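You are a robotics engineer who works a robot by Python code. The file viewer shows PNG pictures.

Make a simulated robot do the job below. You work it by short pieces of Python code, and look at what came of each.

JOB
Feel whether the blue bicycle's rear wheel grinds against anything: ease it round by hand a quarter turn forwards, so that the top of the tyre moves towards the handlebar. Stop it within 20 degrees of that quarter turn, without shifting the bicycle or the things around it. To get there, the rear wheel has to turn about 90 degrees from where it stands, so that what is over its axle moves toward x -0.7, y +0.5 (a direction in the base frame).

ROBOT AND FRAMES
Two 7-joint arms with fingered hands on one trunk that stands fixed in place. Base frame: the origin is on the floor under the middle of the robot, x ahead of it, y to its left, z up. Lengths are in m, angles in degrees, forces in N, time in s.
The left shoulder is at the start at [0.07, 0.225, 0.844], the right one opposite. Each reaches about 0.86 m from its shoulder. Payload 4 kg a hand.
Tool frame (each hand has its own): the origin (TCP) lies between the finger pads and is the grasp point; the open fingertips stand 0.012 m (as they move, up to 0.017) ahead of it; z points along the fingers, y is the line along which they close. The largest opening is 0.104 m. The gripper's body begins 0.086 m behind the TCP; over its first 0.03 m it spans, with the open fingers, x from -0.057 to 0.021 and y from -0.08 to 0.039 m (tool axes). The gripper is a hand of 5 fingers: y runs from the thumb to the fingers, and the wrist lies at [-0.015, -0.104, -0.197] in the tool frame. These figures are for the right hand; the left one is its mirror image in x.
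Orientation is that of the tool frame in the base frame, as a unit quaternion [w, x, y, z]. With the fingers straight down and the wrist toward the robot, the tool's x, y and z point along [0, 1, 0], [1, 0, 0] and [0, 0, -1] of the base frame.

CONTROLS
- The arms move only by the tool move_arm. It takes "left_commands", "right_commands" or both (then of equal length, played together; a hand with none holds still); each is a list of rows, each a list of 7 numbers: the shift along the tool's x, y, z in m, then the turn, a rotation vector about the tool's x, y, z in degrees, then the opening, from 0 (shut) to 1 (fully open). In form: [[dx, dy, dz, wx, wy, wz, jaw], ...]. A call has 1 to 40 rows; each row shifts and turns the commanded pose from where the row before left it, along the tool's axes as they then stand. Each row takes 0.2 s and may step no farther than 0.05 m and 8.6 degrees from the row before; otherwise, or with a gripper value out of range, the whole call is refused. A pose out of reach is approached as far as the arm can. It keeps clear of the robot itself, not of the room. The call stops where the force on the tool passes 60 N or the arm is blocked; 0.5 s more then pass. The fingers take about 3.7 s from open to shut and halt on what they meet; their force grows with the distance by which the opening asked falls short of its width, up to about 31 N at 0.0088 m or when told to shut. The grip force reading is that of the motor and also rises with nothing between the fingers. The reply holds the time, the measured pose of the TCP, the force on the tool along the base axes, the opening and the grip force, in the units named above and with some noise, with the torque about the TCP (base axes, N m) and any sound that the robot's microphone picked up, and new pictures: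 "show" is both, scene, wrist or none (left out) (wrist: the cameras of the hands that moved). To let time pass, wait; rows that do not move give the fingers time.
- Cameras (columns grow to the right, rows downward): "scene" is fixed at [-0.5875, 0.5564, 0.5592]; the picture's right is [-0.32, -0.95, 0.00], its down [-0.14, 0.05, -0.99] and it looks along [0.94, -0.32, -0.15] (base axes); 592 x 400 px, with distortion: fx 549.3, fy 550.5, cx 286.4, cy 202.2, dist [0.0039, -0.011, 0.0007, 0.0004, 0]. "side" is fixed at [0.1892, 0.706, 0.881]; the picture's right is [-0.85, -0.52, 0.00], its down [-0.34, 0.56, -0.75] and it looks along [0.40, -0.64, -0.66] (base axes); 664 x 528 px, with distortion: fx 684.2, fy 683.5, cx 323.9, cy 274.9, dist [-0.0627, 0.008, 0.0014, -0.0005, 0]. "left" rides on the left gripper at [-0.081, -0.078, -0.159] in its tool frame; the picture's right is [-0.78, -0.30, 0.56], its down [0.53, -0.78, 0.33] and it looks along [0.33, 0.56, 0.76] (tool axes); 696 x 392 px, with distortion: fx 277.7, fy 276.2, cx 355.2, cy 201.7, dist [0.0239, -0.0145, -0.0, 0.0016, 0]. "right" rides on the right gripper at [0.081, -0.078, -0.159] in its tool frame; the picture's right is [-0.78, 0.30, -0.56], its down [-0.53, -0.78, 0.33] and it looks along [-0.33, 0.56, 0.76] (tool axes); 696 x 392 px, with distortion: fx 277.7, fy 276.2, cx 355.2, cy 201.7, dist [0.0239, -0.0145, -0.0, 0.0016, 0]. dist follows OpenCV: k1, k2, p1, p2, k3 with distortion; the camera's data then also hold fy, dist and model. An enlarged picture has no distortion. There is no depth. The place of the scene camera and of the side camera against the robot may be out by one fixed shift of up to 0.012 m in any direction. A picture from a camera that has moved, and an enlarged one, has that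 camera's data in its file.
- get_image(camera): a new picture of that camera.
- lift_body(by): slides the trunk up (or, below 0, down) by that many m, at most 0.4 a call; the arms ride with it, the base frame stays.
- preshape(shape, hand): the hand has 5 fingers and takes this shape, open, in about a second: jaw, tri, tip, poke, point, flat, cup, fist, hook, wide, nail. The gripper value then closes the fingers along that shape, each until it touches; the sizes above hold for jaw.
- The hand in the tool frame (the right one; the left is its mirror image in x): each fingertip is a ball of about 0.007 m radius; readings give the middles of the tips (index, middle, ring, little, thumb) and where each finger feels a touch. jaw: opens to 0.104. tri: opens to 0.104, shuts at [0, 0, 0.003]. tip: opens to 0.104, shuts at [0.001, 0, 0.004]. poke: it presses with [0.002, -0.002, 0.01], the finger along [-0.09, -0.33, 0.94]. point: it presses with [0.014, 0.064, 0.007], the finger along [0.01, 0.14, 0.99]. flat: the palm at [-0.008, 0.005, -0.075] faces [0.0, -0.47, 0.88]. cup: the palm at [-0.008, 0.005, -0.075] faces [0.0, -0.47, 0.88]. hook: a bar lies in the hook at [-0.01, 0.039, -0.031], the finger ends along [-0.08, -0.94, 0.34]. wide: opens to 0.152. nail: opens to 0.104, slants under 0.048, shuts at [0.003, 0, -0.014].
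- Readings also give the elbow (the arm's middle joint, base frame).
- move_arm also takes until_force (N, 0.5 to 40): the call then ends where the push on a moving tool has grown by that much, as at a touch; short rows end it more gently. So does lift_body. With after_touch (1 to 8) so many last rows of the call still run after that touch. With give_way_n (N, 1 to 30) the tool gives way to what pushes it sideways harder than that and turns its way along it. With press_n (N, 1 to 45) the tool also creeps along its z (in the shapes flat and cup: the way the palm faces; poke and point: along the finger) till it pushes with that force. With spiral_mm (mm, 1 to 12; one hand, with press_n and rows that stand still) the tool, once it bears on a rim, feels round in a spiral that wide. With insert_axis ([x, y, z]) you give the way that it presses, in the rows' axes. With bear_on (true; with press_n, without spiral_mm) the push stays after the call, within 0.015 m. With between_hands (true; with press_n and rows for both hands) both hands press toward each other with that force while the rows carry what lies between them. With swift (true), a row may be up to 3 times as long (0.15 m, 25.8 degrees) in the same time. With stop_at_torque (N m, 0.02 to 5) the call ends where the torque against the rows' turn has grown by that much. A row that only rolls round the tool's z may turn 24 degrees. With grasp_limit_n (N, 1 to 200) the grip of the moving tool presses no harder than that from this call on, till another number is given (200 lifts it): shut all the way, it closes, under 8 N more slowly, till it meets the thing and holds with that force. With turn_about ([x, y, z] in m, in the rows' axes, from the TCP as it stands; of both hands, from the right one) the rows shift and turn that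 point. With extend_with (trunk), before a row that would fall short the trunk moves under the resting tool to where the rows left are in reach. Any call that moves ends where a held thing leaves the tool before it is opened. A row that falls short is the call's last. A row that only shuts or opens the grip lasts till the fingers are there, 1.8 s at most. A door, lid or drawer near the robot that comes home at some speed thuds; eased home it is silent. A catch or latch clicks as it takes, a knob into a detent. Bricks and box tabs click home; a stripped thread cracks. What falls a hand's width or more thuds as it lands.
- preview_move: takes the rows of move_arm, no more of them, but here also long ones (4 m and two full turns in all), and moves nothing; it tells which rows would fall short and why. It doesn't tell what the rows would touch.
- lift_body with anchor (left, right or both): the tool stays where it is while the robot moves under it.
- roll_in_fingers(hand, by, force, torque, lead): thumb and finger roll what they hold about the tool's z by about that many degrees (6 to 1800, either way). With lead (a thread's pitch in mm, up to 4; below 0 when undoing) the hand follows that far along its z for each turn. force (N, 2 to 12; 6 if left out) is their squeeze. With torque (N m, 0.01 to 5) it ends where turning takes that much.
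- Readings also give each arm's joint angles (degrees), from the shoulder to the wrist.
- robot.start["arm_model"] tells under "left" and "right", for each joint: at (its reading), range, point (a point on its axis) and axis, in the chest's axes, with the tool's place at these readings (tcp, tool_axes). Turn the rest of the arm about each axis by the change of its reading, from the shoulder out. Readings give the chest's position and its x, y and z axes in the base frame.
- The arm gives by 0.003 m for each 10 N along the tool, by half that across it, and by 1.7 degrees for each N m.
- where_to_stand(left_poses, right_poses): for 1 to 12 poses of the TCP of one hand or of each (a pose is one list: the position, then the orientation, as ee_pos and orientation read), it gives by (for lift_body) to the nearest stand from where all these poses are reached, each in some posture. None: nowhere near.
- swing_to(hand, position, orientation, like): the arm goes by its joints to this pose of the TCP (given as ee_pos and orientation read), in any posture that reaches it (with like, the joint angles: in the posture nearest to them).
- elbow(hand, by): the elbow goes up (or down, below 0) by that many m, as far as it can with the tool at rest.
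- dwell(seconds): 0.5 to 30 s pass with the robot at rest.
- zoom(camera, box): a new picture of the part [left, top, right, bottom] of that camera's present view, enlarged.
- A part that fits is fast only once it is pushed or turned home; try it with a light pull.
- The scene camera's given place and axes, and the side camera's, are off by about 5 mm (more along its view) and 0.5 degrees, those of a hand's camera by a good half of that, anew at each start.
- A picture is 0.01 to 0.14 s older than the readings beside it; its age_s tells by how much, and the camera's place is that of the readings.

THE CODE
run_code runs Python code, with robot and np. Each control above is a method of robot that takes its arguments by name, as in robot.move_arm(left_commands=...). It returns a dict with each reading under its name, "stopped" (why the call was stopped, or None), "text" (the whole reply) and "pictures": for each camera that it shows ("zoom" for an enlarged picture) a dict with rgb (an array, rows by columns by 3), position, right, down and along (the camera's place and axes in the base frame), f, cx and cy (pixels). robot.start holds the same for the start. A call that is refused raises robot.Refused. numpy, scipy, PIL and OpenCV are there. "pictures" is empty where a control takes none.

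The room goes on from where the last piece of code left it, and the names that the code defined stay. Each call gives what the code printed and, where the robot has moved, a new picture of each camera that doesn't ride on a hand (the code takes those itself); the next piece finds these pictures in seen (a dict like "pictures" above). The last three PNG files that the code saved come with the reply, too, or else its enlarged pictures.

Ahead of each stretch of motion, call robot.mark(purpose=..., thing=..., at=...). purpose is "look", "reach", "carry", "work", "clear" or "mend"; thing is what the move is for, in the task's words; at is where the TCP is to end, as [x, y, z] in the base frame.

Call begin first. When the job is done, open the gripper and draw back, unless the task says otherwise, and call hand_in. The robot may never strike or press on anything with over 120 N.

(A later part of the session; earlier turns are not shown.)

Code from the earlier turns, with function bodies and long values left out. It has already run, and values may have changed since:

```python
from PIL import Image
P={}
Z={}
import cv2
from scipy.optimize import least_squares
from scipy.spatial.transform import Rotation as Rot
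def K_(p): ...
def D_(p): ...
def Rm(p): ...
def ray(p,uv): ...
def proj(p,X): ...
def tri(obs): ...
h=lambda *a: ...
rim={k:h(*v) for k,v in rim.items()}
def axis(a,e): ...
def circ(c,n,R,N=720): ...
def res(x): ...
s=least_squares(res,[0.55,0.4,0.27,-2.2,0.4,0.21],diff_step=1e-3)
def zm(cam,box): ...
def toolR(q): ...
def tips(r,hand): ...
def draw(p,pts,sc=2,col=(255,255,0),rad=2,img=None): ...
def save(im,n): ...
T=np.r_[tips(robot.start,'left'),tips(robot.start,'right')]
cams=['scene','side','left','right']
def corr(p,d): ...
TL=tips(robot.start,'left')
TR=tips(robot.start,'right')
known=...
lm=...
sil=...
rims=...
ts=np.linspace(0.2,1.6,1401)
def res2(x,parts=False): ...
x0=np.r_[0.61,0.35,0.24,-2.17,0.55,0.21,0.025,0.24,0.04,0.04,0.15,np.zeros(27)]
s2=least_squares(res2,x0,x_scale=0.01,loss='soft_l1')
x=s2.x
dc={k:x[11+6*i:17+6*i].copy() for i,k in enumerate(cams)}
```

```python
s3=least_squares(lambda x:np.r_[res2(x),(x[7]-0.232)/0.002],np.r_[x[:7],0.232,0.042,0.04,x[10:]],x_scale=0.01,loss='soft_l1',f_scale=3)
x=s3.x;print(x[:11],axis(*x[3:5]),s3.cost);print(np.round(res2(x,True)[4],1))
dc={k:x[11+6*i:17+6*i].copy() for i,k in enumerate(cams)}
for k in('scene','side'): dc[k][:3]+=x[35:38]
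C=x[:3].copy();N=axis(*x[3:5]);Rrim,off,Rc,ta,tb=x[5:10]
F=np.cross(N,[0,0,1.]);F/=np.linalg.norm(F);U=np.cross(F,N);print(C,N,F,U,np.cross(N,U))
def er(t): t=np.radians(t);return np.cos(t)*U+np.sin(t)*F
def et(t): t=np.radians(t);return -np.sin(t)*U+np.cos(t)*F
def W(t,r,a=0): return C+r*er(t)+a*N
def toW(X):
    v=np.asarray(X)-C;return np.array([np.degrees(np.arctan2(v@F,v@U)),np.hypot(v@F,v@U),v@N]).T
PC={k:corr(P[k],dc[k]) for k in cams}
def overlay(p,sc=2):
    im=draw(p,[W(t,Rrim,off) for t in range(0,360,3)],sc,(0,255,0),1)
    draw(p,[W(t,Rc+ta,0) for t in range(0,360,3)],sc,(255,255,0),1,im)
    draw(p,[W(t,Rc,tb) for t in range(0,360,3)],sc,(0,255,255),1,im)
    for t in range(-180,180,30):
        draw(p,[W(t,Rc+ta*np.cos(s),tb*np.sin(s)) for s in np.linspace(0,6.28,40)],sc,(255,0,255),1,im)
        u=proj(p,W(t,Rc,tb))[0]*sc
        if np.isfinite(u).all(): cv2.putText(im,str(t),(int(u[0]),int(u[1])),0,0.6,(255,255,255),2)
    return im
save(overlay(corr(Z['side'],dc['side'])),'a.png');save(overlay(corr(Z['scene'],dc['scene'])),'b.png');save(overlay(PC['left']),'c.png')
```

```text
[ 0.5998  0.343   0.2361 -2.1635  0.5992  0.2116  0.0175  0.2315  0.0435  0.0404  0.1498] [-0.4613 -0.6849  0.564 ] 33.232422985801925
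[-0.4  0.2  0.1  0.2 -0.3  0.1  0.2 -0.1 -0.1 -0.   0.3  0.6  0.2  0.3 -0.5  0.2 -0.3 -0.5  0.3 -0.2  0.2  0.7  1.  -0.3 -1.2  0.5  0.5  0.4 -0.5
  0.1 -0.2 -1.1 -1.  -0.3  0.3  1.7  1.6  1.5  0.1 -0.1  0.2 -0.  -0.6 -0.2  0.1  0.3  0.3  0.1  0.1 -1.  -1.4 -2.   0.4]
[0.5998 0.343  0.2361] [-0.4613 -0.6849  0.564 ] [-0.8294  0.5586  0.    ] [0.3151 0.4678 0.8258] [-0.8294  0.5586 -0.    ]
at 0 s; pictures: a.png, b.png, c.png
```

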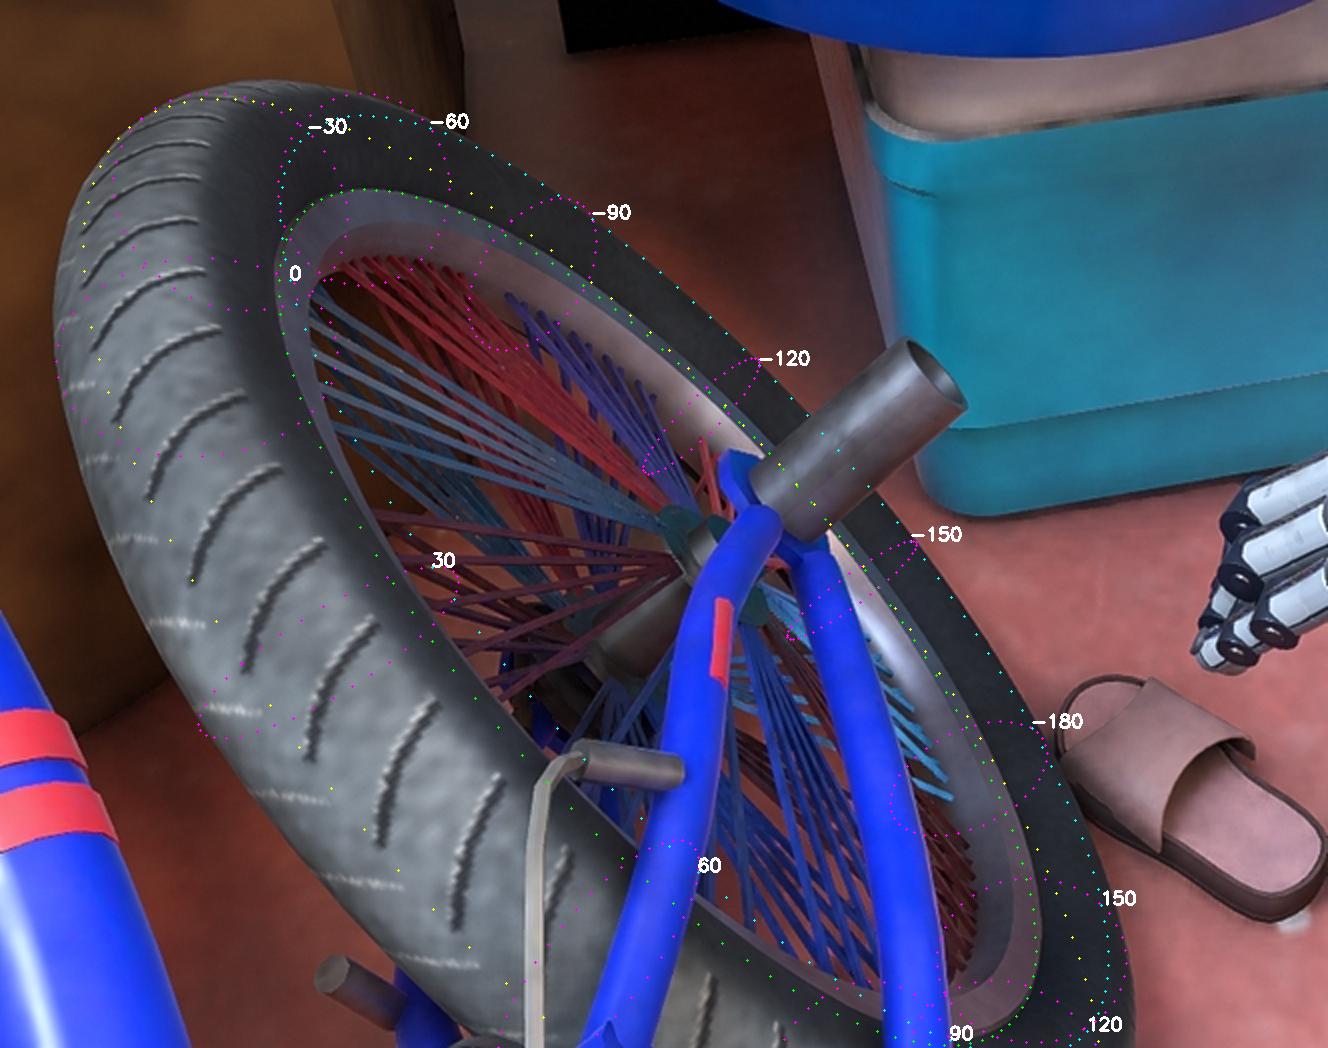

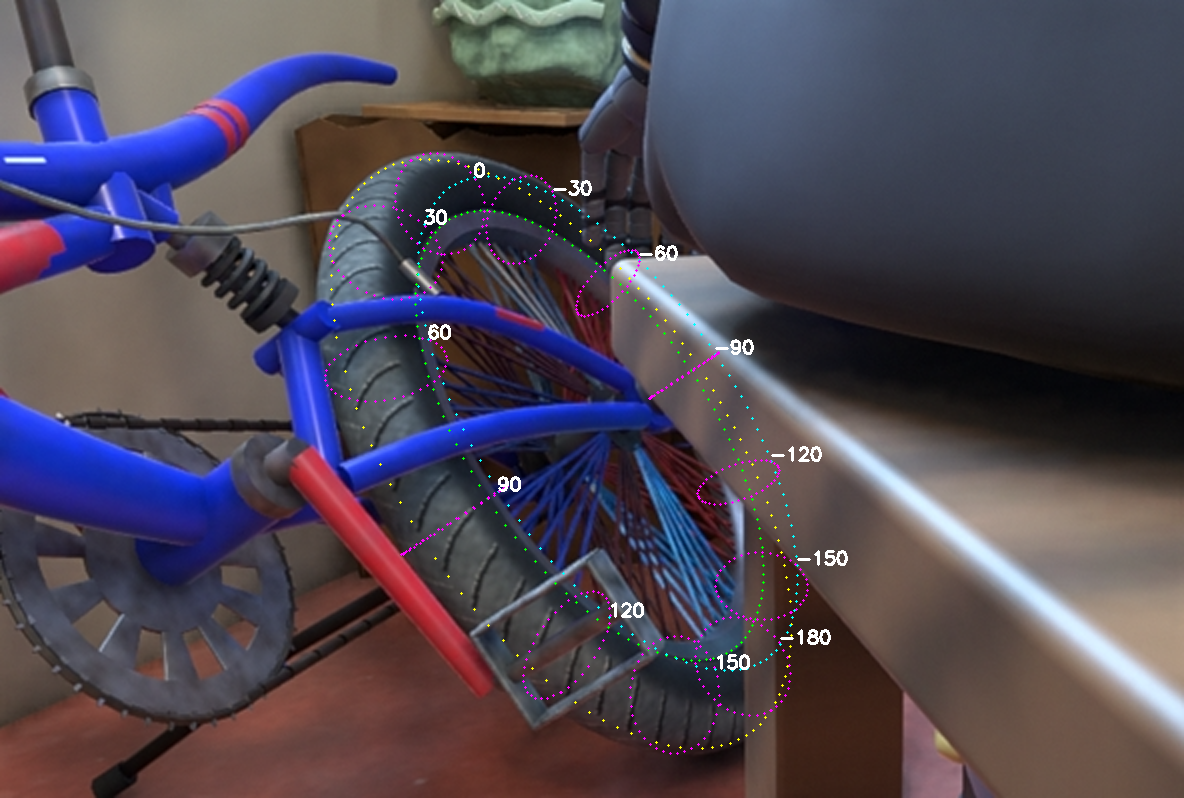

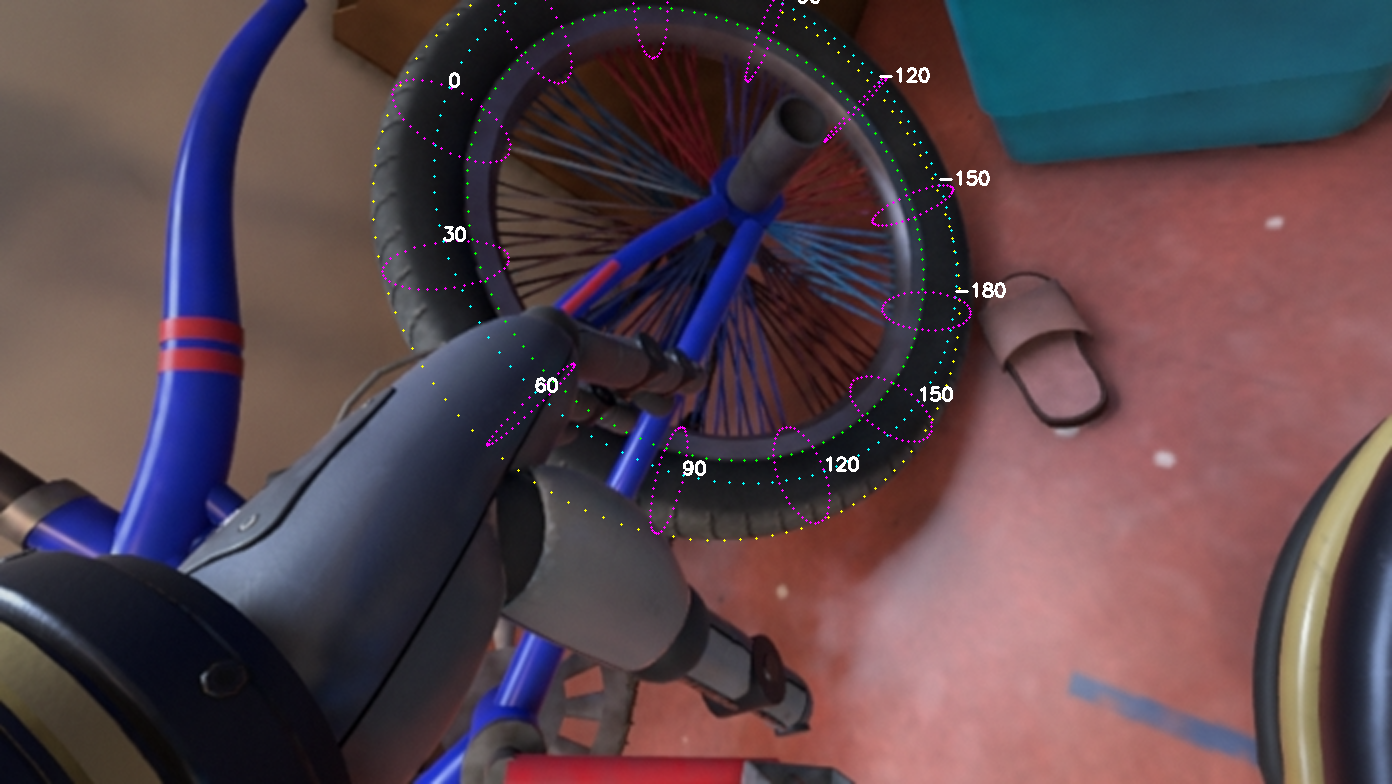

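```python
def onplane(p,uv,p0,n):
    r_=ray(p,uv);t=((np.asarray(p0)-p['position'])@n)/(r_@n);return p['position']+r_*t[:,None]
ZS=corr(Z['scene'],dc['scene']);ZC=corr(Z['c'],dc['scene'])
X=onplane(ZS,h((395,75),(340,68),(280,80),(220,125),(150,165),(80,170)),C,N);print('horn scene',X,toW(X))
horn=X
X=onplane(PC['left'],h((285,3),(225,90),(202,200),(200,345),(180,480)),C,N);print('horn left',X,toW(X))
for uv in [(651,78),(201,58)]:
    print('board',tri([(ZC,h(*uv)),(PC['side'],h(69,296))]))
for uv in [(53,108),(105,85),(320,90),(435,112)]:
    print('box',tri([(ZC,h(*uv)),(PC['side'],h(115,192))]))
print('box floor left',onplane(PC['left'],h((335,40),(390,76),(520,160),(600,215),(855,35)),[0,0,0.005],np.array([0,0,1.])))
print('box floor side',onplane(PC['side'],h((0,840),(50,815),(243,445)),[0,0,0.005],np.array([0,0,1.])))
print('box floor right',onplane(PC['right'],h((610,197),(655,200),(440,80)),[0,0,0.005],np.array([0,0,1.])))
print('noodle',toW([0.4764, 0.4923, 0.4051]),toW([0.4608, 0.472 , 0.3862]))
print('cooler corner',tri([(PC['side'],h(520,437)),(PC['right'],h(652,235))]))
Z['d']=zm('side',[0,0,330,262]);Z['e']=zm('scene',[40,0,300,175]);Z['f']=zm('right',[200,0,550,200])
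for k,n_ in zip('def','abc'): save(draw(Z[k],[]),n_+'.png')
```

```text
horn scene [[0.7651 0.4763 0.5331]
 [0.7034 0.5237 0.5402]
 [0.6244 0.5703 0.5321]
 [0.5285 0.6107 0.5028]
 [0.4445 0.6501 0.4818]
 [0.3953 0.6845 0.4834]] [[-9.886   0.3651  0.    ]
 [ 2.3395  0.3686 -0.    ]
 [16.5462  0.3741 -0.    ]
 [32.857   0.3846 -0.    ]
 [45.2556  0.4228 -0.    ]
 [50.2686  0.4686 -0.    ]]
horn left [[0.7498 0.4884 0.5352]
 [0.6811 0.5391 0.5406]
 [0.6068 0.5772 0.5262]
 [0.5182 0.6139 0.4982]
 [0.4432 0.6506 0.4814]] [[-6.8059  0.3648  0.    ]
 [ 6.504   0.3712  0.    ]
 [19.5801  0.3729 -0.    ]
 [34.597   0.3857  0.    ]
 [45.4329  0.4235 -0.    ]]
board (array([0.7989, 0.3223, 0.493 ]), [array([-1. ,  0.7]), array([ 0.5, -0.7])])
board (array([0.6382, 0.4677, 0.5526]), [array([ 58.1, -59.5]), array([-27.5,  67.7])])
box (array([0.5659, 0.5003, 0.581 ]), [array([  88.1, -127.1]), array([-33.1, 142.4])])
box (array([0.5817, 0.4868, 0.5803]), [array([  81.6, -113.9]), array([-32.5, 126.5])])
box (array([0.6637, 0.4206, 0.5547]), [array([ 61.2, -78.6]), array([-26.3,  81.4])])
box (array([0.7157, 0.379 , 0.5344]), [array([ 51.5, -63.6]), array([-22.4,  63.2])])
box floor left [[4.4418 1.9766 0.005 ]
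 [2.939  1.347  0.005 ]
 [1.5367 0.7566 0.005 ]
 [1.1307 0.5913 0.005 ]
 [1.0263 0.0837 0.005 ]]
box floor side [[ 0.9554  0.4255  0.005 ]
 [ 0.9413  0.3872  0.005 ]
 [ 1.1603 -0.0559  0.005 ]]
box floor right [[0.9662 0.1432 0.005 ]
 [1.0265 0.0837 0.005 ]
 [0.9392 0.4047 0.005 ]]
noodle [47.4416  0.2521  0.05  ] [53.1257  0.2342  0.0605]
cooler corner (array([0.6645, 0.0944, 0.2951]), [array([3.2, 5.7]), array([ 3.7, -3.7])])
at 0 s; pictures: a.png, b.png, c.png
```

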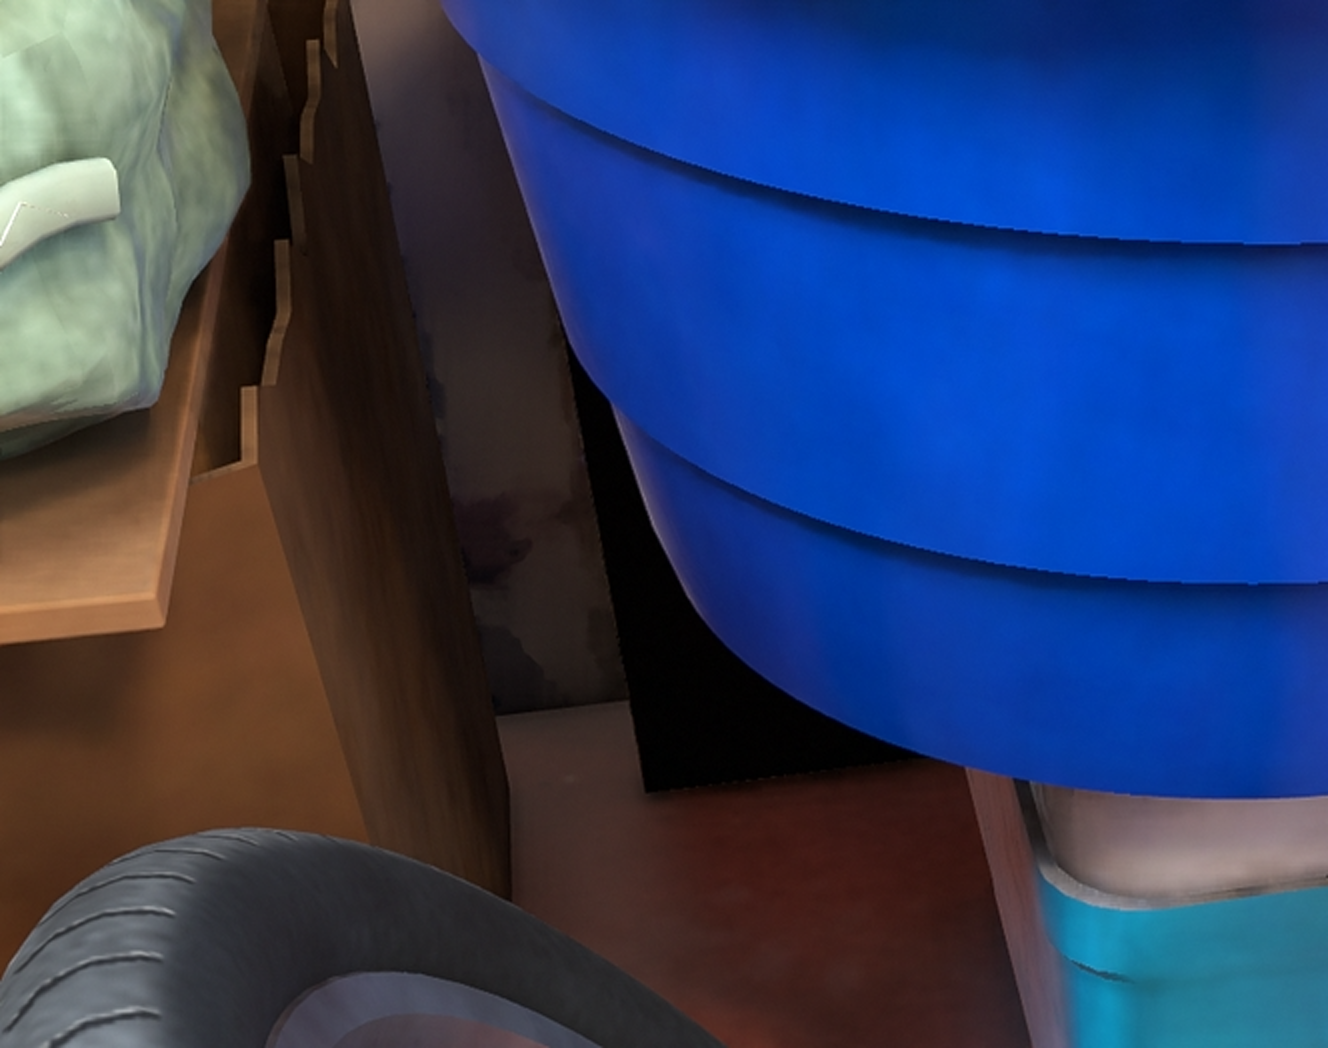

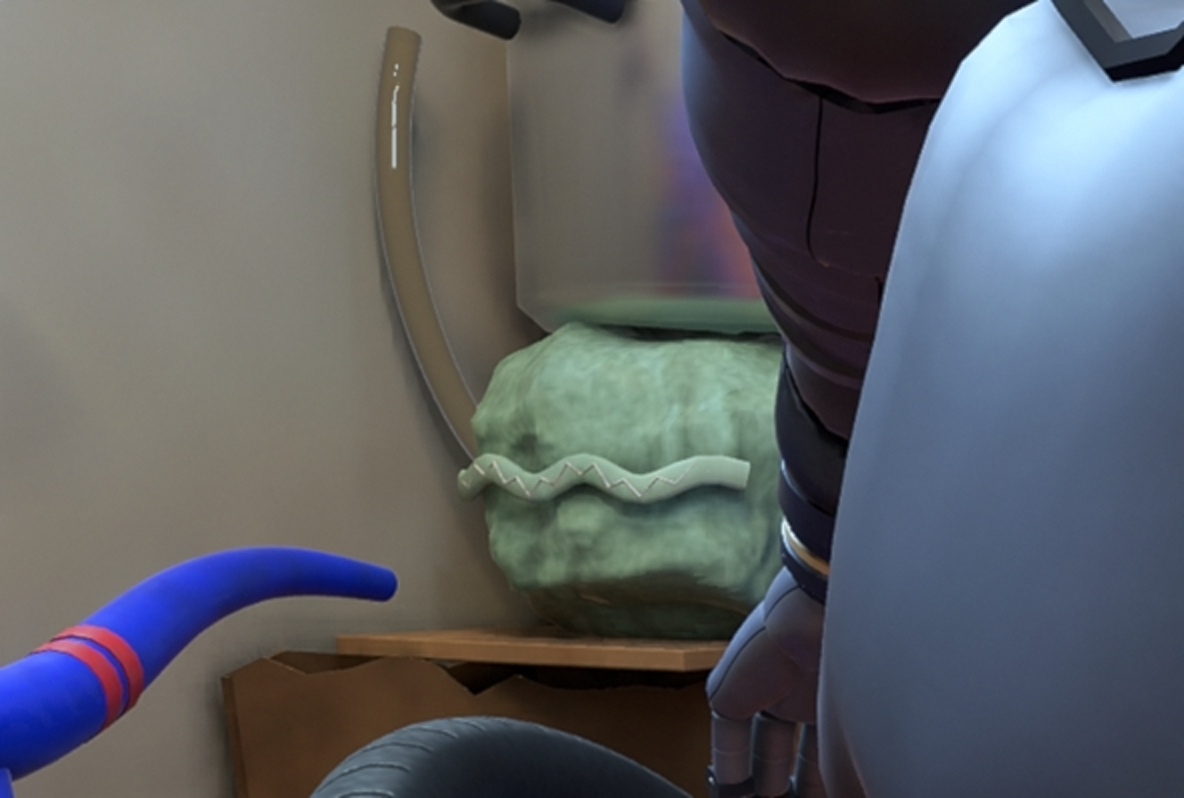

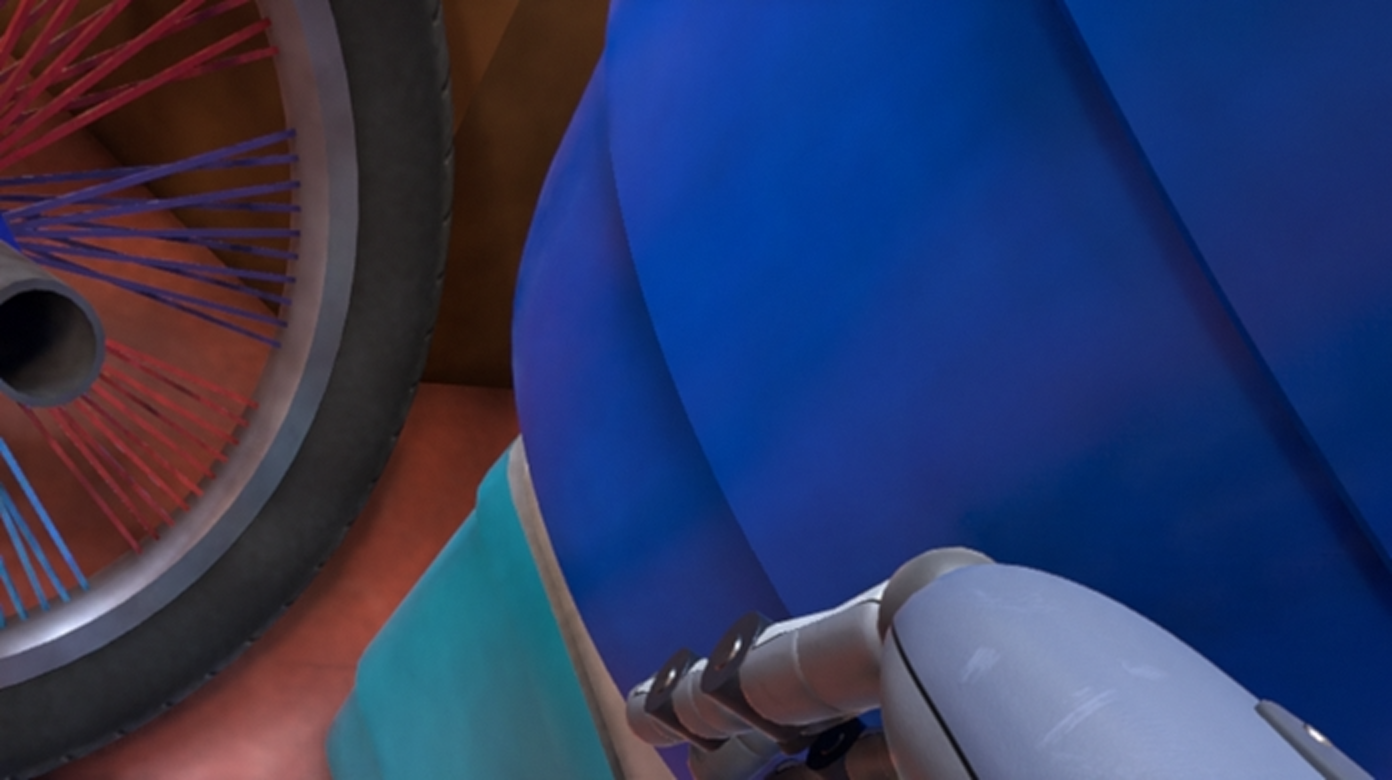

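```python
ez=np.array([0,0,1.])
rings=[[('side',h((305,205),(380,240),(480,270),(600,286),(700,284),(800,262),(870,235))),('right',h((700,40),(712,130),(740,220),(790,310)))],
[('side',h((243,33),(330,65),(450,95),(570,110),(680,112),(800,103),(900,75),(1000,30))),('right',h((938,0),(1000,110),(1080,240),(1180,380),(1300,520)))]]
def rt(x):
    o=[]
    for i,rg in enumerate(rings):
        for k,uv in rg:
            uvm=proj(PC[k],np.array([[x[0]+x[3+2*i]*np.cos(t),x[1]+x[3+2*i]*np.sin(t),x[2+2*i]] for t in np.linspace(0,6.283,3000)]))
            o+=list(np.nanmin(np.linalg.norm(uvm[None]-uv[:,None],axis=2),axis=1))
    return np.array(o)
st=least_squares(rt,[0.65,-0.1,0.45,0.22,0.56,0.25],diff_step=2e-3);print(st.x,np.round(st.fun,1))
print('board edge',onplane(PC['side'],h((0,305),(69,296),(100,130)),[0,0,0.493],ez))
print('bag strap',tri([(PC['side'],h(50,90)),(corr(Z['e'],dc['scene']),h(748,474))]))
print('box corner top',onplane(PC['side'],h((122,228)),[0,0,0.46],ez))
for t in range(-120,61,15): print(t,W(t,0.24,0.038),W(t,0.275,0),np.linalg.norm(W(t,0.24,0.038)-[0.07,0.225,0.844]))
```

```text
[ 0.6892 -0.0747  0.4791  0.2451  0.5907  0.2619] [1.7 2.  1.2 0.5 1.  1.9 4.1 1.1 0.7 3.  1.9 2.3 3.1 2.  0.3 0.7 1.7 1.6 0.5 0.5 0.3 0.1 0.4 1.2]
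board edge [[0.8235 0.3501 0.493 ]
 [0.7982 0.3236 0.493 ]
 [0.9544 0.1657 0.493 ]]
bag strap (array([0.8285, 0.2785, 0.5901]), [array([ 0.8, -1.5]), array([-1.2,  1.2])])
box corner top [[0.8888 0.2148 0.46  ]]
-120 [0.7169 0.1448 0.1584] [0.754  0.1457 0.1225] 0.9459990234133083
-105 [0.755  0.1585 0.2062] [0.7977 0.1614 0.1773] 0.9383091988672636
-90 [0.7813 0.183  0.2575] [0.8279 0.1894 0.2361] 0.9229105250403821
-75 [0.7941 0.2166 0.3088] [0.8425 0.228  0.2948] 0.9004922870783011
-60 [0.7925 0.2571 0.3566] [0.8407 0.2743 0.3496] 0.8721109165884335
-45 [0.7765 0.3016 0.3976] [0.8224 0.3254 0.3966] 0.839205327333008
-30 [0.7473 0.3472 0.4291] [0.7889 0.3777 0.4327] 0.803609551773803
-15 [0.7068 0.3908 0.4489] [0.7425 0.4276 0.4554] 0.767548546321332
0 [0.6579 0.4293 0.4557] [0.6864 0.4717 0.4631] 0.7335898560969568
15 [0.6038 0.4602 0.4489] [0.6245 0.5071 0.4554] 0.7045084862368546
30 [0.5482 0.4813 0.4291] [0.5608 0.5313 0.4327] 0.6830192185483128
45 [0.495  0.4912 0.3976] [0.4998 0.5426 0.3966] 0.6713681481177445
60 [0.4477 0.4893 0.3566] [0.4456 0.5404 0.3496] 0.6708706317690507
at 0 s; pictures: none, as the robot has not moved
```

```python
AM=robot.start['arm_model']['left'];q0=np.array(AM['at']);rng=np.array(AM['range'])
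pts0=np.array(AM['point']);ax0=np.array(AM['axis']);ax0/=np.linalg.norm(ax0,axis=1,keepdims=True)
def fk(q,zc=0.8435):
    R_=np.eye(3);t=np.array([0,-0.0008,zc]);J=[]
    for i in range(7):
        J.append(R_@pts0[i]+t)
        Ri=Rot.from_rotvec(ax0[i]*np.radians(q[i]-q0[i])).as_matrix()
        t=t+R_@(pts0[i]-Ri@pts0[i]);R_=R_@Ri
    return R_@np.array(AM['tcp'])+t,R_@np.array(AM['tool_axes']).T,np.array(J)
def dseg(X,a,b):
    a=np.asarray(a);b=np.asarray(b);t=np.clip((X-a)@(b-a)/((b-a)@(b-a)),0,1);return np.linalg.norm(X-a-t[:,None]*(b-a),axis=1)
e1=np.array([0.71,0.704,0]);e2=np.array([0.704,-0.71,0]);B0=np.array([0.798,0.323,0.48])
def dq(*d):
    d=np.array(d);return np.linalg.norm(np.maximum(d,0),axis=0)+np.minimum(d.max(0),0)
def obst(X):
    o={}
    z=X[:,2];rr=np.hypot(X[:,0]-0.689,X[:,1]+0.075)
    o['tub']=dq(rr-(0.25+0.15*(z-0.479)+0.02*(z>0.66)),0.36-z,z-0.9)
    v=X-B0;o['board']=dq(-v@e1,-v@e2,-v[:,2]);o['bag']=dq(-v@e1-0.04,0.04-v@e2,0.03-v[:,2])
    o['horn']=np.min([dseg(X,horn[i],horn[i+1])-r for i,r in enumerate([.014,.02,.025,.03,.03])],axis=0)
    o['seat']=np.minimum(dseg(X,horn[-1],horn[-1]+0.25*U)-0.03,dseg(X,horn[-1]+0.3*U-0.14*F,horn[-1]+0.3*U+0.2*F)-0.1)
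    o['peg']=dseg(X,C,C+0.145*N)-0.022
    o['stay']=np.min([dseg(X,W(0,0,.065),W(48,.13,.07)),dseg(X,W(48,.13,.07),W(55,.24,.06)),dseg(X,W(55,.24,.06),W(62,.32,.03))],axis=0)-0.012
    o['noodle']=np.min([dseg(X,W(53,.234,.06),W(47,.252,.05)),dseg(X,W(47,.252,.05),W(42,.29,.04)),dseg(X,W(42,.29,.04),W(55,.42,.04))],axis=0)-0.006
    w=toW(X);o['wheel']=np.minimum(np.hypot(w[:,1]-0.237,w[:,2])-0.039,dq(w[:,1]-0.2,w[:,2]-(0.04-0.1*w[:,1])))
    return o
WR=np.array([0.015,-0.104,-0.197])
HS=[([x_,y_,z_],0.012) for x_ in(-0.011,0.018,0.046) for y_,z_ in((0.029,-0.07),(0.025,-0.04),(0.005,-0.024),(-0.02,-0.035))]+[([-0.005,-0.04,z_],0.015) for z_ in(-0.035,-0.07,-0.11)]+[([0.015,-0.01,-0.09],0.04),([0.015,-0.045,-0.12],0.042),([0.015,-0.07,-0.153],0.048),(WR,0.05),([-0.081,-0.08,-0.163],0.032)]
HP=np.array([a for a,b in HS],float);HR=np.array([b for a,b in HS])
fd=np.array([0.09,-0.33,0.94]);fd/=np.linalg.norm(fd);ball=np.array([-0.002,-0.002,0.01])-0.007*fd
def clear(p,R_,J=None):
    X=p+HP@R_.T;r=HR
    if J is not None:
        s=np.linspace(0,1,7)[:,None]
        X=np.r_[X,J[3]+s*(J[5]-J[3]),J[1]+s*(J[3]-J[1])];r=np.r_[r,np.linspace(.065,.05,7),[.065]*7]
    return {k:float((v-r).min()) for k,v in obst(X).items()}
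def solve(t,zc,qi,wn=1.0):
    tgt=W(t,0.24,0.045)
    def f(q):
        p,R_,J=fk(q,zc);c=clear(p,R_,J)
        return np.r_[(p+R_@ball-tgt)*1000,wn*np.degrees(R_@fd+N)/6,[max(0,(0.018 if k=='wheel' else 0.06)-v)*300 for k,v in c.items()],max(0,35-q[3])/3,q[5]/40,(q-q0)/200]
    s=least_squares(f,np.clip(qi,rng[:,0]+6,rng[:,1]-6),bounds=(rng[:,0]+5,rng[:,1]-5),max_nfev=100)
    return s.x,s.cost
sol={}
for zc in (0.8435,0.74,0.66):
  for t in (-60,-55,-30,0,30,35):
    q,cst=solve(t,zc,np.array([40,20,0,50,0,-20,0.]))
    p,R_,J=fk(q,zc);sol[zc,t]=q
    print(zc,t,round(cst,1),q.round(),'ang',round(np.degrees(np.arccos(-N@R_@fd))),'n_tool',(-N@R_).round(2),'wr',J[5].round(2),{k:round(v,3) for k,v in clear(p,R_,J).items() if v<0.06})
```

```text
0.8435 -60 177.3 [46.  4. -9. 12. 67.  7. 41.] ang 94 n_tool [0.2  0.95 0.23] wr [0.57 0.26 0.45] {'tub': 0.055, 'wheel': -0.009}
0.8435 -55 36.4 [ 45.  14. -41.  28. -13.   4.  -1.] ang 3 n_tool [ 0.13 -0.35  0.93] wr [0.59 0.28 0.49] {'tub': 0.041, 'board': 0.051, 'bag': 0.046, 'peg': 0.051, 'wheel': 0.017}
0.8435 -30 1.0 [ 26.  20. -15.  56.  -7.   4. -13.] ang 5 n_tool [ 0.14 -0.39  0.91] wr [0.53 0.34 0.5 ] {'board': 0.057, 'peg': 0.059, 'wheel': 0.018}
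0.8435 0 0.4 [ 26.  54. -41.  81.  23. -14. -19.] ang 2 n_tool [ 0.09 -0.29  0.95] wr [0.46 0.42 0.58] {'wheel': 0.017}
0.8435 30 5.9 [ 24.  52. -26.  85.  50. -71. -91.] ang 11 n_tool [ 0.08 -0.15  0.99] wr [0.48 0.43 0.65] {'noodle': 0.053, 'wheel': 0.018}
0.8435 35 31.9 [ 22.  52. -29.  89.  40. -71. -69.] ang 22 n_tool [0.24 0.02 0.97] wr [0.47 0.41 0.63] {'stay': 0.052, 'noodle': 0.042, 'wheel': 0.011}
0.74 -60 26.0 [ 47.  19. -27.  45.  70. -32. -95.] ang 12 n_tool [ 0.18 -0.5   0.85] wr [0.62 0.31 0.5 ] {'tub': 0.039, 'bag': 0.057, 'wheel': 0.011}
0.74 -55 21.9 [ 54.  32. -60.  52.  89. -17. -96.] ang 14 n_tool [-0.06 -0.51  0.86] wr [0.61 0.32 0.5 ] {'tub': 0.046, 'board': 0.049, 'bag': 0.059, 'peg': 0.058, 'wheel': 0.009}
0.74 -30 1.0 [ 26.  26. -14.  76.  16. -14. -33.] ang 5 n_tool [ 0.14 -0.39  0.91] wr [0.53 0.34 0.5 ] {'board': 0.057, 'peg': 0.059, 'wheel': 0.018}
0.74 0 0.1 [  9.  11.  13.  92. -17.  -6.  -9.] ang 0 n_tool [ 0.09 -0.33  0.94] wr [0.44 0.36 0.47] {'wheel': 0.019}
0.74 30 7.9 [ 25.  41.  -3.  95.  37. -96. -96.] ang 14 n_tool [ 0.1  -0.09  0.99] wr [0.48 0.42 0.64] {'noodle': 0.054, 'wheel': 0.017}
0.74 35 33.5 [ 22.  42.  -6.  98.  31. -95. -78.] ang 24 n_tool [0.26 0.06 0.96] wr [0.47 0.4  0.63] {'stay': 0.053, 'noodle': 0.042, 'wheel': 0.01}
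0.66 -60 24.5 [ 48.  23. -24.  56.  64. -41. -85.] ang 15 n_tool [ 0.18 -0.54  0.82] wr [0.62 0.32 0.49] {'tub': 0.041, 'bag': 0.057, 'peg': 0.059, 'wheel': 0.009}
0.66 -55 155.4 [ 33.  15. -10.  70.   4. -29.  79.] ang 86 n_tool [0.64 0.72 0.26] wr [0.57 0.29 0.44] {'tub': 0.048, 'peg': 0.056, 'wheel': -0.018}
0.66 -30 1.2 [ 28.  24.  -7.  85.  23. -28. -42.] ang 5 n_tool [ 0.14 -0.39  0.91] wr [0.53 0.34 0.5 ] {'board': 0.057, 'peg': 0.059, 'wheel': 0.018}
0.66 0 0.5 [ 16.  52. -16. 104. -12. -31.  22.] ang 1 n_tool [ 0.09 -0.31  0.95] wr [0.44 0.38 0.51] {'wheel': 0.017}
0.66 30 31.8 [ 14.  28.   6. 116. -11. -78.  -4.] ang 39 n_tool [0.06 0.34 0.94] wr [0.41 0.35 0.56] {'stay': 0.056, 'noodle': 0.047, 'wheel': 0.02}
0.66 35 35.2 [  30.   35.    3.  102.   24. -110.  -85.] ang 25 n_tool [0.25 0.08 0.97] wr [0.46 0.4  0.63] {'stay': 0.052, 'noodle': 0.042, 'wheel': 0.011}
at 0 s; pictures: none, as the robot has not moved
```

```python
def ori(psi,nt=fd):
    nt=np.asarray(nt,float)/np.linalg.norm(nt)
    w=WR-ball;w=w-(w@nt)*nt;w/=np.linalg.norm(w)
    A=np.c_[nt,w,np.cross(nt,w)];B=np.c_[-N,er(psi),np.cross(-N,er(psi))]
    return B@A.T
def pose(t,psi,a=0.045,r=0.24,nt=fd):
    R_=ori(psi,nt);return W(t,r,a)-R_@ball,R_
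def ik(p,R_,zc,qi,w=0.02):
    def f(q):
        pp,RR,J=fk(q,zc);return np.r_[(pp-p)*1000,np.degrees(Rot.from_matrix(RR@R_.T).as_rotvec())*3,(q-qi)*w]
    s=least_squares(f,np.clip(qi,rng[:,0]+1,rng[:,1]-1),bounds=(rng[:,0],rng[:,1]),max_nfev=60);return s.x,np.linalg.norm(s.fun[:6])
for t in(-58,-45,-30,-15,0,15,32):
    for psi in range(30,271,20):
        p,R_=pose(t,psi);c=clear(p,R_);c.pop('wheel')
        if min(c.values())<0.015: continue
        q,e=ik(p,R_,0.76,np.array([30,25,-15,60,0,-10,-10.]));J=fk(q,0.76)[2]
        print(t,psi,round(e,1),q.round(),{k:round(v,3) for k,v in clear(p,R_,J).items() if v<0.06})
```

```text
-58 30 8.2 [  70.    6.  -31.    7.   49.  -48. -107.] {'tub': 0.024, 'board': 0.052, 'bag': 0.023, 'wheel': 0.014}
-58 50 0.0 [ 52.  13. -25.  39.  42. -42. -86.] {'tub': 0.028, 'board': 0.052, 'bag': 0.049, 'wheel': 0.016}
-58 70 0.0 [ 49.  24. -50.  50.  31. -19. -39.] {'tub': 0.03, 'board': 0.059, 'bag': 0.058, 'peg': 0.057, 'wheel': 0.021}
-45 50 0.0 [ 50.  21. -26.  50.  45. -48. -83.] {'tub': 0.059, 'board': 0.016, 'bag': 0.025, 'wheel': 0.014}
-45 70 0.0 [ 46.  31. -46.  61.  37. -24. -44.] {'board': 0.023, 'bag': 0.027, 'wheel': 0.018}
-45 90 0.0 [ 33.  20. -24.  63.  -5. -15. -16.] {'tub': 0.047, 'board': 0.03, 'bag': 0.041, 'peg': 0.049, 'wheel': 0.02}
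-30 50 0.0 [ 46.  30. -26.  62.  50. -53. -80.] {'board': 0.023, 'bag': 0.046, 'wheel': 0.014}
-30 70 0.0 [ 43.  40. -42.  71.  42. -28. -47.] {'board': 0.032, 'wheel': 0.015}
-30 90 0.0 [ 30.  31. -26.  74.   4. -19. -15.] {'board': 0.048, 'wheel': 0.019}
-30 110 0.0 [ 23.   6.   5.  71. -16.  -5. -21.] {'tub': 0.058, 'board': 0.06, 'peg': 0.047, 'wheel': 0.019}
-30 130 0.0 [ 27.  -9.  24.  62.  -4.  17. -44.] {'tub': 0.016, 'peg': 0.041, 'wheel': 0.018}
-15 30 0.0 [ 52.  33. -25.  60.  52. -75. -95.] {'board': 0.059, 'wheel': 0.022}
-15 50 0.0 [ 41.  39. -24.  73.  56. -56. -79.] {'wheel': 0.017}
-15 70 0.0 [ 38.  50. -39.  81.  48. -29. -46.] {'wheel': 0.014}
-15 90 0.0 [ 24.  42. -25.  84.   9. -20. -13.] {'wheel': 0.016}
-15 110 0.0 [ 16.  16.   2.  83. -12. -10. -14.] {'wheel': 0.021}
-15 130 0.0 [ 20.  -6.  23.  76.  -9.   9. -32.] {'peg': 0.047, 'wheel': 0.019}
-15 150 0.0 [ 26. -12.  30.  64.   8.  31. -46.] {'tub': 0.027, 'peg': 0.031, 'wheel': 0.017}
0 30 0.1 [ 44.  42. -23.  72.  59. -77. -92.] {'wheel': 0.022}
0 50 0.0 [ 33.  49. -21.  82.  62. -56. -78.] {'wheel': 0.021}
0 70 0.0 [ 32.  62. -41.  89.  51. -23. -42.] {'wheel': 0.016}
0 90 0.0 [ 14.  50. -19.  93.  11. -18.  -9.] {'wheel': 0.014}
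0 110 0.0 [  7.  24.   4.  91.  -6. -11. -12.] {'wheel': 0.017}
0 130 0.0 [ 11.  -0.  21.  86.  -9.   5. -24.] {'peg': 0.054, 'wheel': 0.021}
0 150 0.0 [ 19. -12.  31.  77.   4.  23. -38.] {'peg': 0.049, 'stay': 0.054, 'wheel': 0.019}
0 170 0.0 [ 26. -14.  33.  65.  19.  44. -44.] {'tub': 0.043, 'peg': 0.024, 'wheel': 0.017}
0 190 0.0 [ 35. -13.  34.  49.  30.  65. -41.] {'tub': 0.023, 'peg': 0.024, 'wheel': 0.019}
15 30 0.0 [ 34.  51. -19.  82.  65. -75. -91.] {'wheel': 0.022}
15 50 0.0 [ 20.  58. -15.  90.  69. -51. -78.] {'wheel': 0.022}
15 70 0.1 [ 24.  74. -42.  96.  47. -14. -31.] {'wheel': 0.019}
15 90 0.0 [ -1.  55.  -8.  99.  10. -14.  -6.] {'wheel': 0.015}
15 110 0.0 [ -3.  28.   9.  98.  -2.  -8. -11.] {'wheel': 0.014}
15 130 0.0 [  2.   4.  22.  93.  -6.   5. -19.] {'stay': 0.05, 'noodle': 0.058, 'wheel': 0.018}
15 150 0.0 [ 10. -10.  32.  86.   3.  20. -31.] {'peg': 0.049, 'stay': 0.044, 'noodle': 0.059, 'wheel': 0.02}
15 170 0.0 [ 18. -15.  36.  76.  16.  38. -38.] {'peg': 0.052, 'stay': 0.041, 'wheel': 0.019}
15 190 0.0 [ 26. -17.  37.  65.  27.  56. -39.] {'peg': 0.019, 'stay': 0.048, 'wheel': 0.017}
15 210 0.0 [ 36. -16.  40.  52.  37.  73. -33.] {'tub': 0.048, 'peg': 0.031, 'wheel': 0.02}
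15 230 0.0 [ 46. -13.  44.  39.  46.  87. -24.] {'tub': 0.02, 'wheel': 0.02}
15 270 0.1 [ 66.  -3.  57.  15.  65. 102.   3.] {'tub': 0.019, 'wheel': 0.014}
32 30 0.0 [ 17.  63. -15.  92.  74. -65. -90.] {'noodle': 0.03, 'wheel': 0.02}
32 50 0.0 [ -2.  63.  -0.  98.  74. -45. -81.] {'noodle': 0.017, 'wheel': 0.022}
32 250 0.0 [ 45. -18.  53.  54.  53.  84. -19.] {'tub': 0.047, 'stay': 0.019, 'noodle': 0.035, 'wheel': 0.019}
32 270 0.0 [ 53. -17.  60.  52.  61.  88. -12.] {'tub': 0.042, 'stay': 0.025, 'noodle': 0.05, 'wheel': 0.015}
at 0 s; pictures: none, as the robot has not moved
```

```python
def pp_(t,c,t0,t1,a=0.045,r=0.238):
    s=(t-t0)/(t1-t0);b=np.array([(1-s)**3,3*s*(1-s)**2,3*s*s*(1-s),s**3]);v=b@c.reshape(4,3)
    return pose(t,v[0],a,r,Rot.from_rotvec(np.radians([v[1],v[2],0])).apply(fd))
plans={}
for t0 in(-57,-62,-67):
    t1=t0+90;T_=np.linspace(t0,t1,19)
    def f(c):
        o=[]
        for t in T_:
            p,R_=pp_(t,c,t0,t1);cl=clear(p,R_)
            o+=[max(0,{'wheel':0.016,'noodle':0.04,'stay':0.04,'peg':0.04}.get(k,0.05)-v)*(600 if k=='wheel' else 300) for k,v in cl.items()]
            o.append(max(0,np.linalg.norm(p+R_@WR-[0.07,0.225,0.745])-0.61)*300)
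        c=c.reshape(4,3)
        return np.r_[o,c[:,1:].ravel()/8,np.diff(c,axis=0).ravel()/15]
    s=least_squares(f,np.array([[70,0,0],[85,0,0],[90,0,0],[80,-5,0.]]).ravel()+0.1,x_scale=10)
    plans[t0]=s.x;print(t0,s.cost,s.x.reshape(4,3).round().tolist())
    q=np.array([45,20,-30,50,10,-15,-30.])
    for t in T_[::2]:
        p,R_=pp_(t,s.x,t0,t1);q,e=ik(p,R_,0.745,q);J=fk(q,0.745)[2]
        print('  ',t,round(e,1),q.round(),'ang',round(np.degrees(np.arccos(-N@R_@fd))),'elb',J[3].round(2),{k:round(v,3) for k,v in clear(p,R_,J).items() if v<0.06})
print('cooler',onplane(PC['side'],h((590,706),(860,645)),[0,0,0.005],ez),onplane(PC['right'],h((562,390),(615,565)),[0,0,0.005],ez), onplane(PC['side'],h((930,310),(925,390)),[0,0,0.33],ez))
print('sandal',tri([(PC['side'],h(1040,455)),(PC['right'],h(765,730))]),tri([(PC['side'],h(1015,461)),(PC['right'],h(685,713))]))
```

```text
-57 50.27200770219785 [[81.0, 5.0, 2.0], [126.0, 3.0, -0.0], [108.0, -3.0, -1.0], [80.0, -31.0, -7.0]]
   -57.0 0.0 [ 41.  24. -39.  56.  19. -10. -28.] ang 5 elb [0.28 0.35 0.52] {'tub': 0.038, 'board': 0.058, 'bag': 0.055, 'peg': 0.037, 'wheel': 0.015}
   -47.0 0.0 [ 31.  17. -17.  63.   7.  -9. -31.] ang 4 elb [0.25 0.32 0.48] {'tub': 0.048, 'board': 0.037, 'bag': 0.05, 'peg': 0.036, 'wheel': 0.015}
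   -37.0 0.0 [ 26.  13.  -5.  70.   2.  -8. -32.] ang 3 elb [0.23 0.3  0.46] {'tub': 0.06, 'board': 0.045, 'peg': 0.039, 'wheel': 0.017}
   -27.0 0.0 [ 21.  12.   1.  77.  -0. -10. -32.] ang 1 elb [0.21 0.29 0.45] {'peg': 0.047, 'wheel': 0.019}
   -17.0 0.0 [ 18.  13.   4.  84.   0. -15. -31.] ang 2 elb [0.19 0.3  0.45] {'wheel': 0.021}
   -7.0 0.0 [ 14.  17.   6.  92.   1. -23. -31.] ang 5 elb [0.16 0.32 0.44] {'wheel': 0.022}
   3.0 0.0 [ 10.  21.   7.  98.   3. -32. -32.] ang 10 elb [0.14 0.34 0.45] {'wheel': 0.022}
   13.0 0.0 [  6.  25.   8. 104.   4. -41. -33.] ang 16 elb [0.12 0.37 0.45] {'wheel': 0.022}
   23.0 0.0 [  3.  28.   7. 108.   3. -51. -36.] ang 23 elb [0.11 0.38 0.46] {'noodle': 0.053, 'wheel': 0.022}
   33.0 0.0 [  1.  30.   5. 111.  -2. -60. -39.] ang 32 elb [0.09 0.39 0.46] {'stay': 0.047, 'noodle': 0.031, 'wheel': 0.021}
-62 63.69093787329772 [[66.0, 12.0, 0.0], [113.0, 2.0, -0.0], [122.0, -1.0, 1.0], [116.0, -20.0, -0.0]]
   -62.0 0.1 [  44.   16.  -19.   45.   68.  -30. -105.] ang 12 elb [0.3  0.31 0.53] {'tub': 0.032, 'peg': 0.042, 'wheel': 0.013}
   -52.0 0.0 [ 34.  15. -10.  58.  57. -22. -94.] ang 9 elb [0.27 0.31 0.49] {'tub': 0.052, 'board': 0.045, 'bag': 0.046, 'peg': 0.035, 'wheel': 0.015}
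   -42.0 0.0 [ 28.  10.   1.  66.  48. -18. -89.] ang 6 elb [0.24 0.28 0.47] {'board': 0.034, 'bag': 0.053, 'peg': 0.037, 'wheel': 0.016}
   -32.0 0.0 [ 24.   5.  10.  74.  42. -16. -86.] ang 3 elb [0.22 0.26 0.45] {'board': 0.056, 'peg': 0.043, 'wheel': 0.018}
   -22.0 0.0 [ 21.   1.  17.  80.  39. -16. -84.] ang 1 elb [0.21 0.24 0.44] {'peg': 0.052, 'wheel': 0.02}
   -12.0 0.0 [ 19.  -3.  24.  87.  35. -17. -82.] ang 2 elb [0.2  0.22 0.44] {'wheel': 0.021}
   -2.0 0.0 [ 17.  -7.  30.  93.  32. -21. -80.] ang 6 elb [0.18 0.2  0.44] {'wheel': 0.022}
   8.0 0.0 [ 16. -10.  35.  99.  29. -25. -78.] ang 10 elb [0.18 0.18 0.43] {'wheel': 0.023}
   18.0 0.0 [ 15. -13.  40. 104.  25. -29. -76.] ang 14 elb [0.17 0.16 0.44] {'wheel': 0.022}
   28.0 0.0 [ 14. -17.  45. 109.  20. -33. -73.] ang 20 elb [0.16 0.14 0.44] {'stay': 0.042, 'noodle': 0.035, 'wheel': 0.022}
-67 102.69319084537437 [[62.0, 14.0, 0.0], [98.0, 8.0, -4.0], [121.0, 6.0, -1.0], [109.0, -7.0, -1.0]]
   -67.0 0.1 [  46.   11.  -12.   37.   67.  -36. -116.] ang 14 elb [0.32 0.29 0.54] {'tub': 0.024, 'peg': 0.04, 'wheel': 0.012}
   -57.0 0.0 [  38.   13.   -8.   51.   64.  -29. -108.] ang 12 elb [0.28 0.3  0.5 ] {'tub': 0.043, 'board': 0.058, 'bag': 0.057, 'peg': 0.036, 'wheel': 0.014}
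   -47.0 0.0 [  32.   13.   -3.   61.   61.  -24. -104.] ang 10 elb [0.26 0.3  0.48] {'board': 0.033, 'bag': 0.045, 'peg': 0.036, 'wheel': 0.016}
   -37.0 0.0 [  27.   12.    3.   69.   58.  -20. -100.] ang 9 elb [0.23 0.29 0.47] {'board': 0.041, 'peg': 0.039, 'wheel': 0.016}
   -27.0 0.0 [ 22.  10.   9.  76.  56. -18. -97.] ang 7 elb [0.21 0.29 0.45] {'peg': 0.046, 'wheel': 0.017}
   -17.0 0.0 [ 18.   8.  14.  83.  53. -18. -94.] ang 5 elb [0.19 0.27 0.44] {'peg': 0.056, 'wheel': 0.017}
   -7.0 0.0 [ 14.   5.  20.  89.  51. -19. -92.] ang 3 elb [0.17 0.26 0.43] {'wheel': 0.017}
   3.0 0.0 [ 11.   3.  25.  95.  48. -22. -89.] ang 1 elb [0.15 0.25 0.43] {'wheel': 0.017}
   13.0 0.0 [  8.   1.  30. 100.  45. -26. -86.] ang 3 elb [0.13 0.24 0.42] {'wheel': 0.018}
   23.0 0.0 [  5.  -0.  34. 105.  41. -32. -83.] ang 7 elb [0.11 0.23 0.42] {'stay': 0.053, 'noodle': 0.039, 'wheel': 0.02}
cooler [[ 0.6411  0.0581  0.005 ]
 [ 0.4757 -0.133   0.005 ]] [[ 0.6352  0.0589  0.005 ]
 [ 0.4718 -0.0986  0.005 ]] [[ 0.4773 -0.1798  0.33  ]
 [ 0.4379 -0.0763  0.33  ]]
sandal (array([ 0.3567, -0.1813,  0.2356]), [array([8.2, 1.2]), array([ 0.2, -9. ])]) (array([ 0.3405, -0.052 ,  0.3191]), [array([13.4,  2. ]), array([  1.3, -17. ])])
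at 0 s; pictures: none, as the robot has not moved
```

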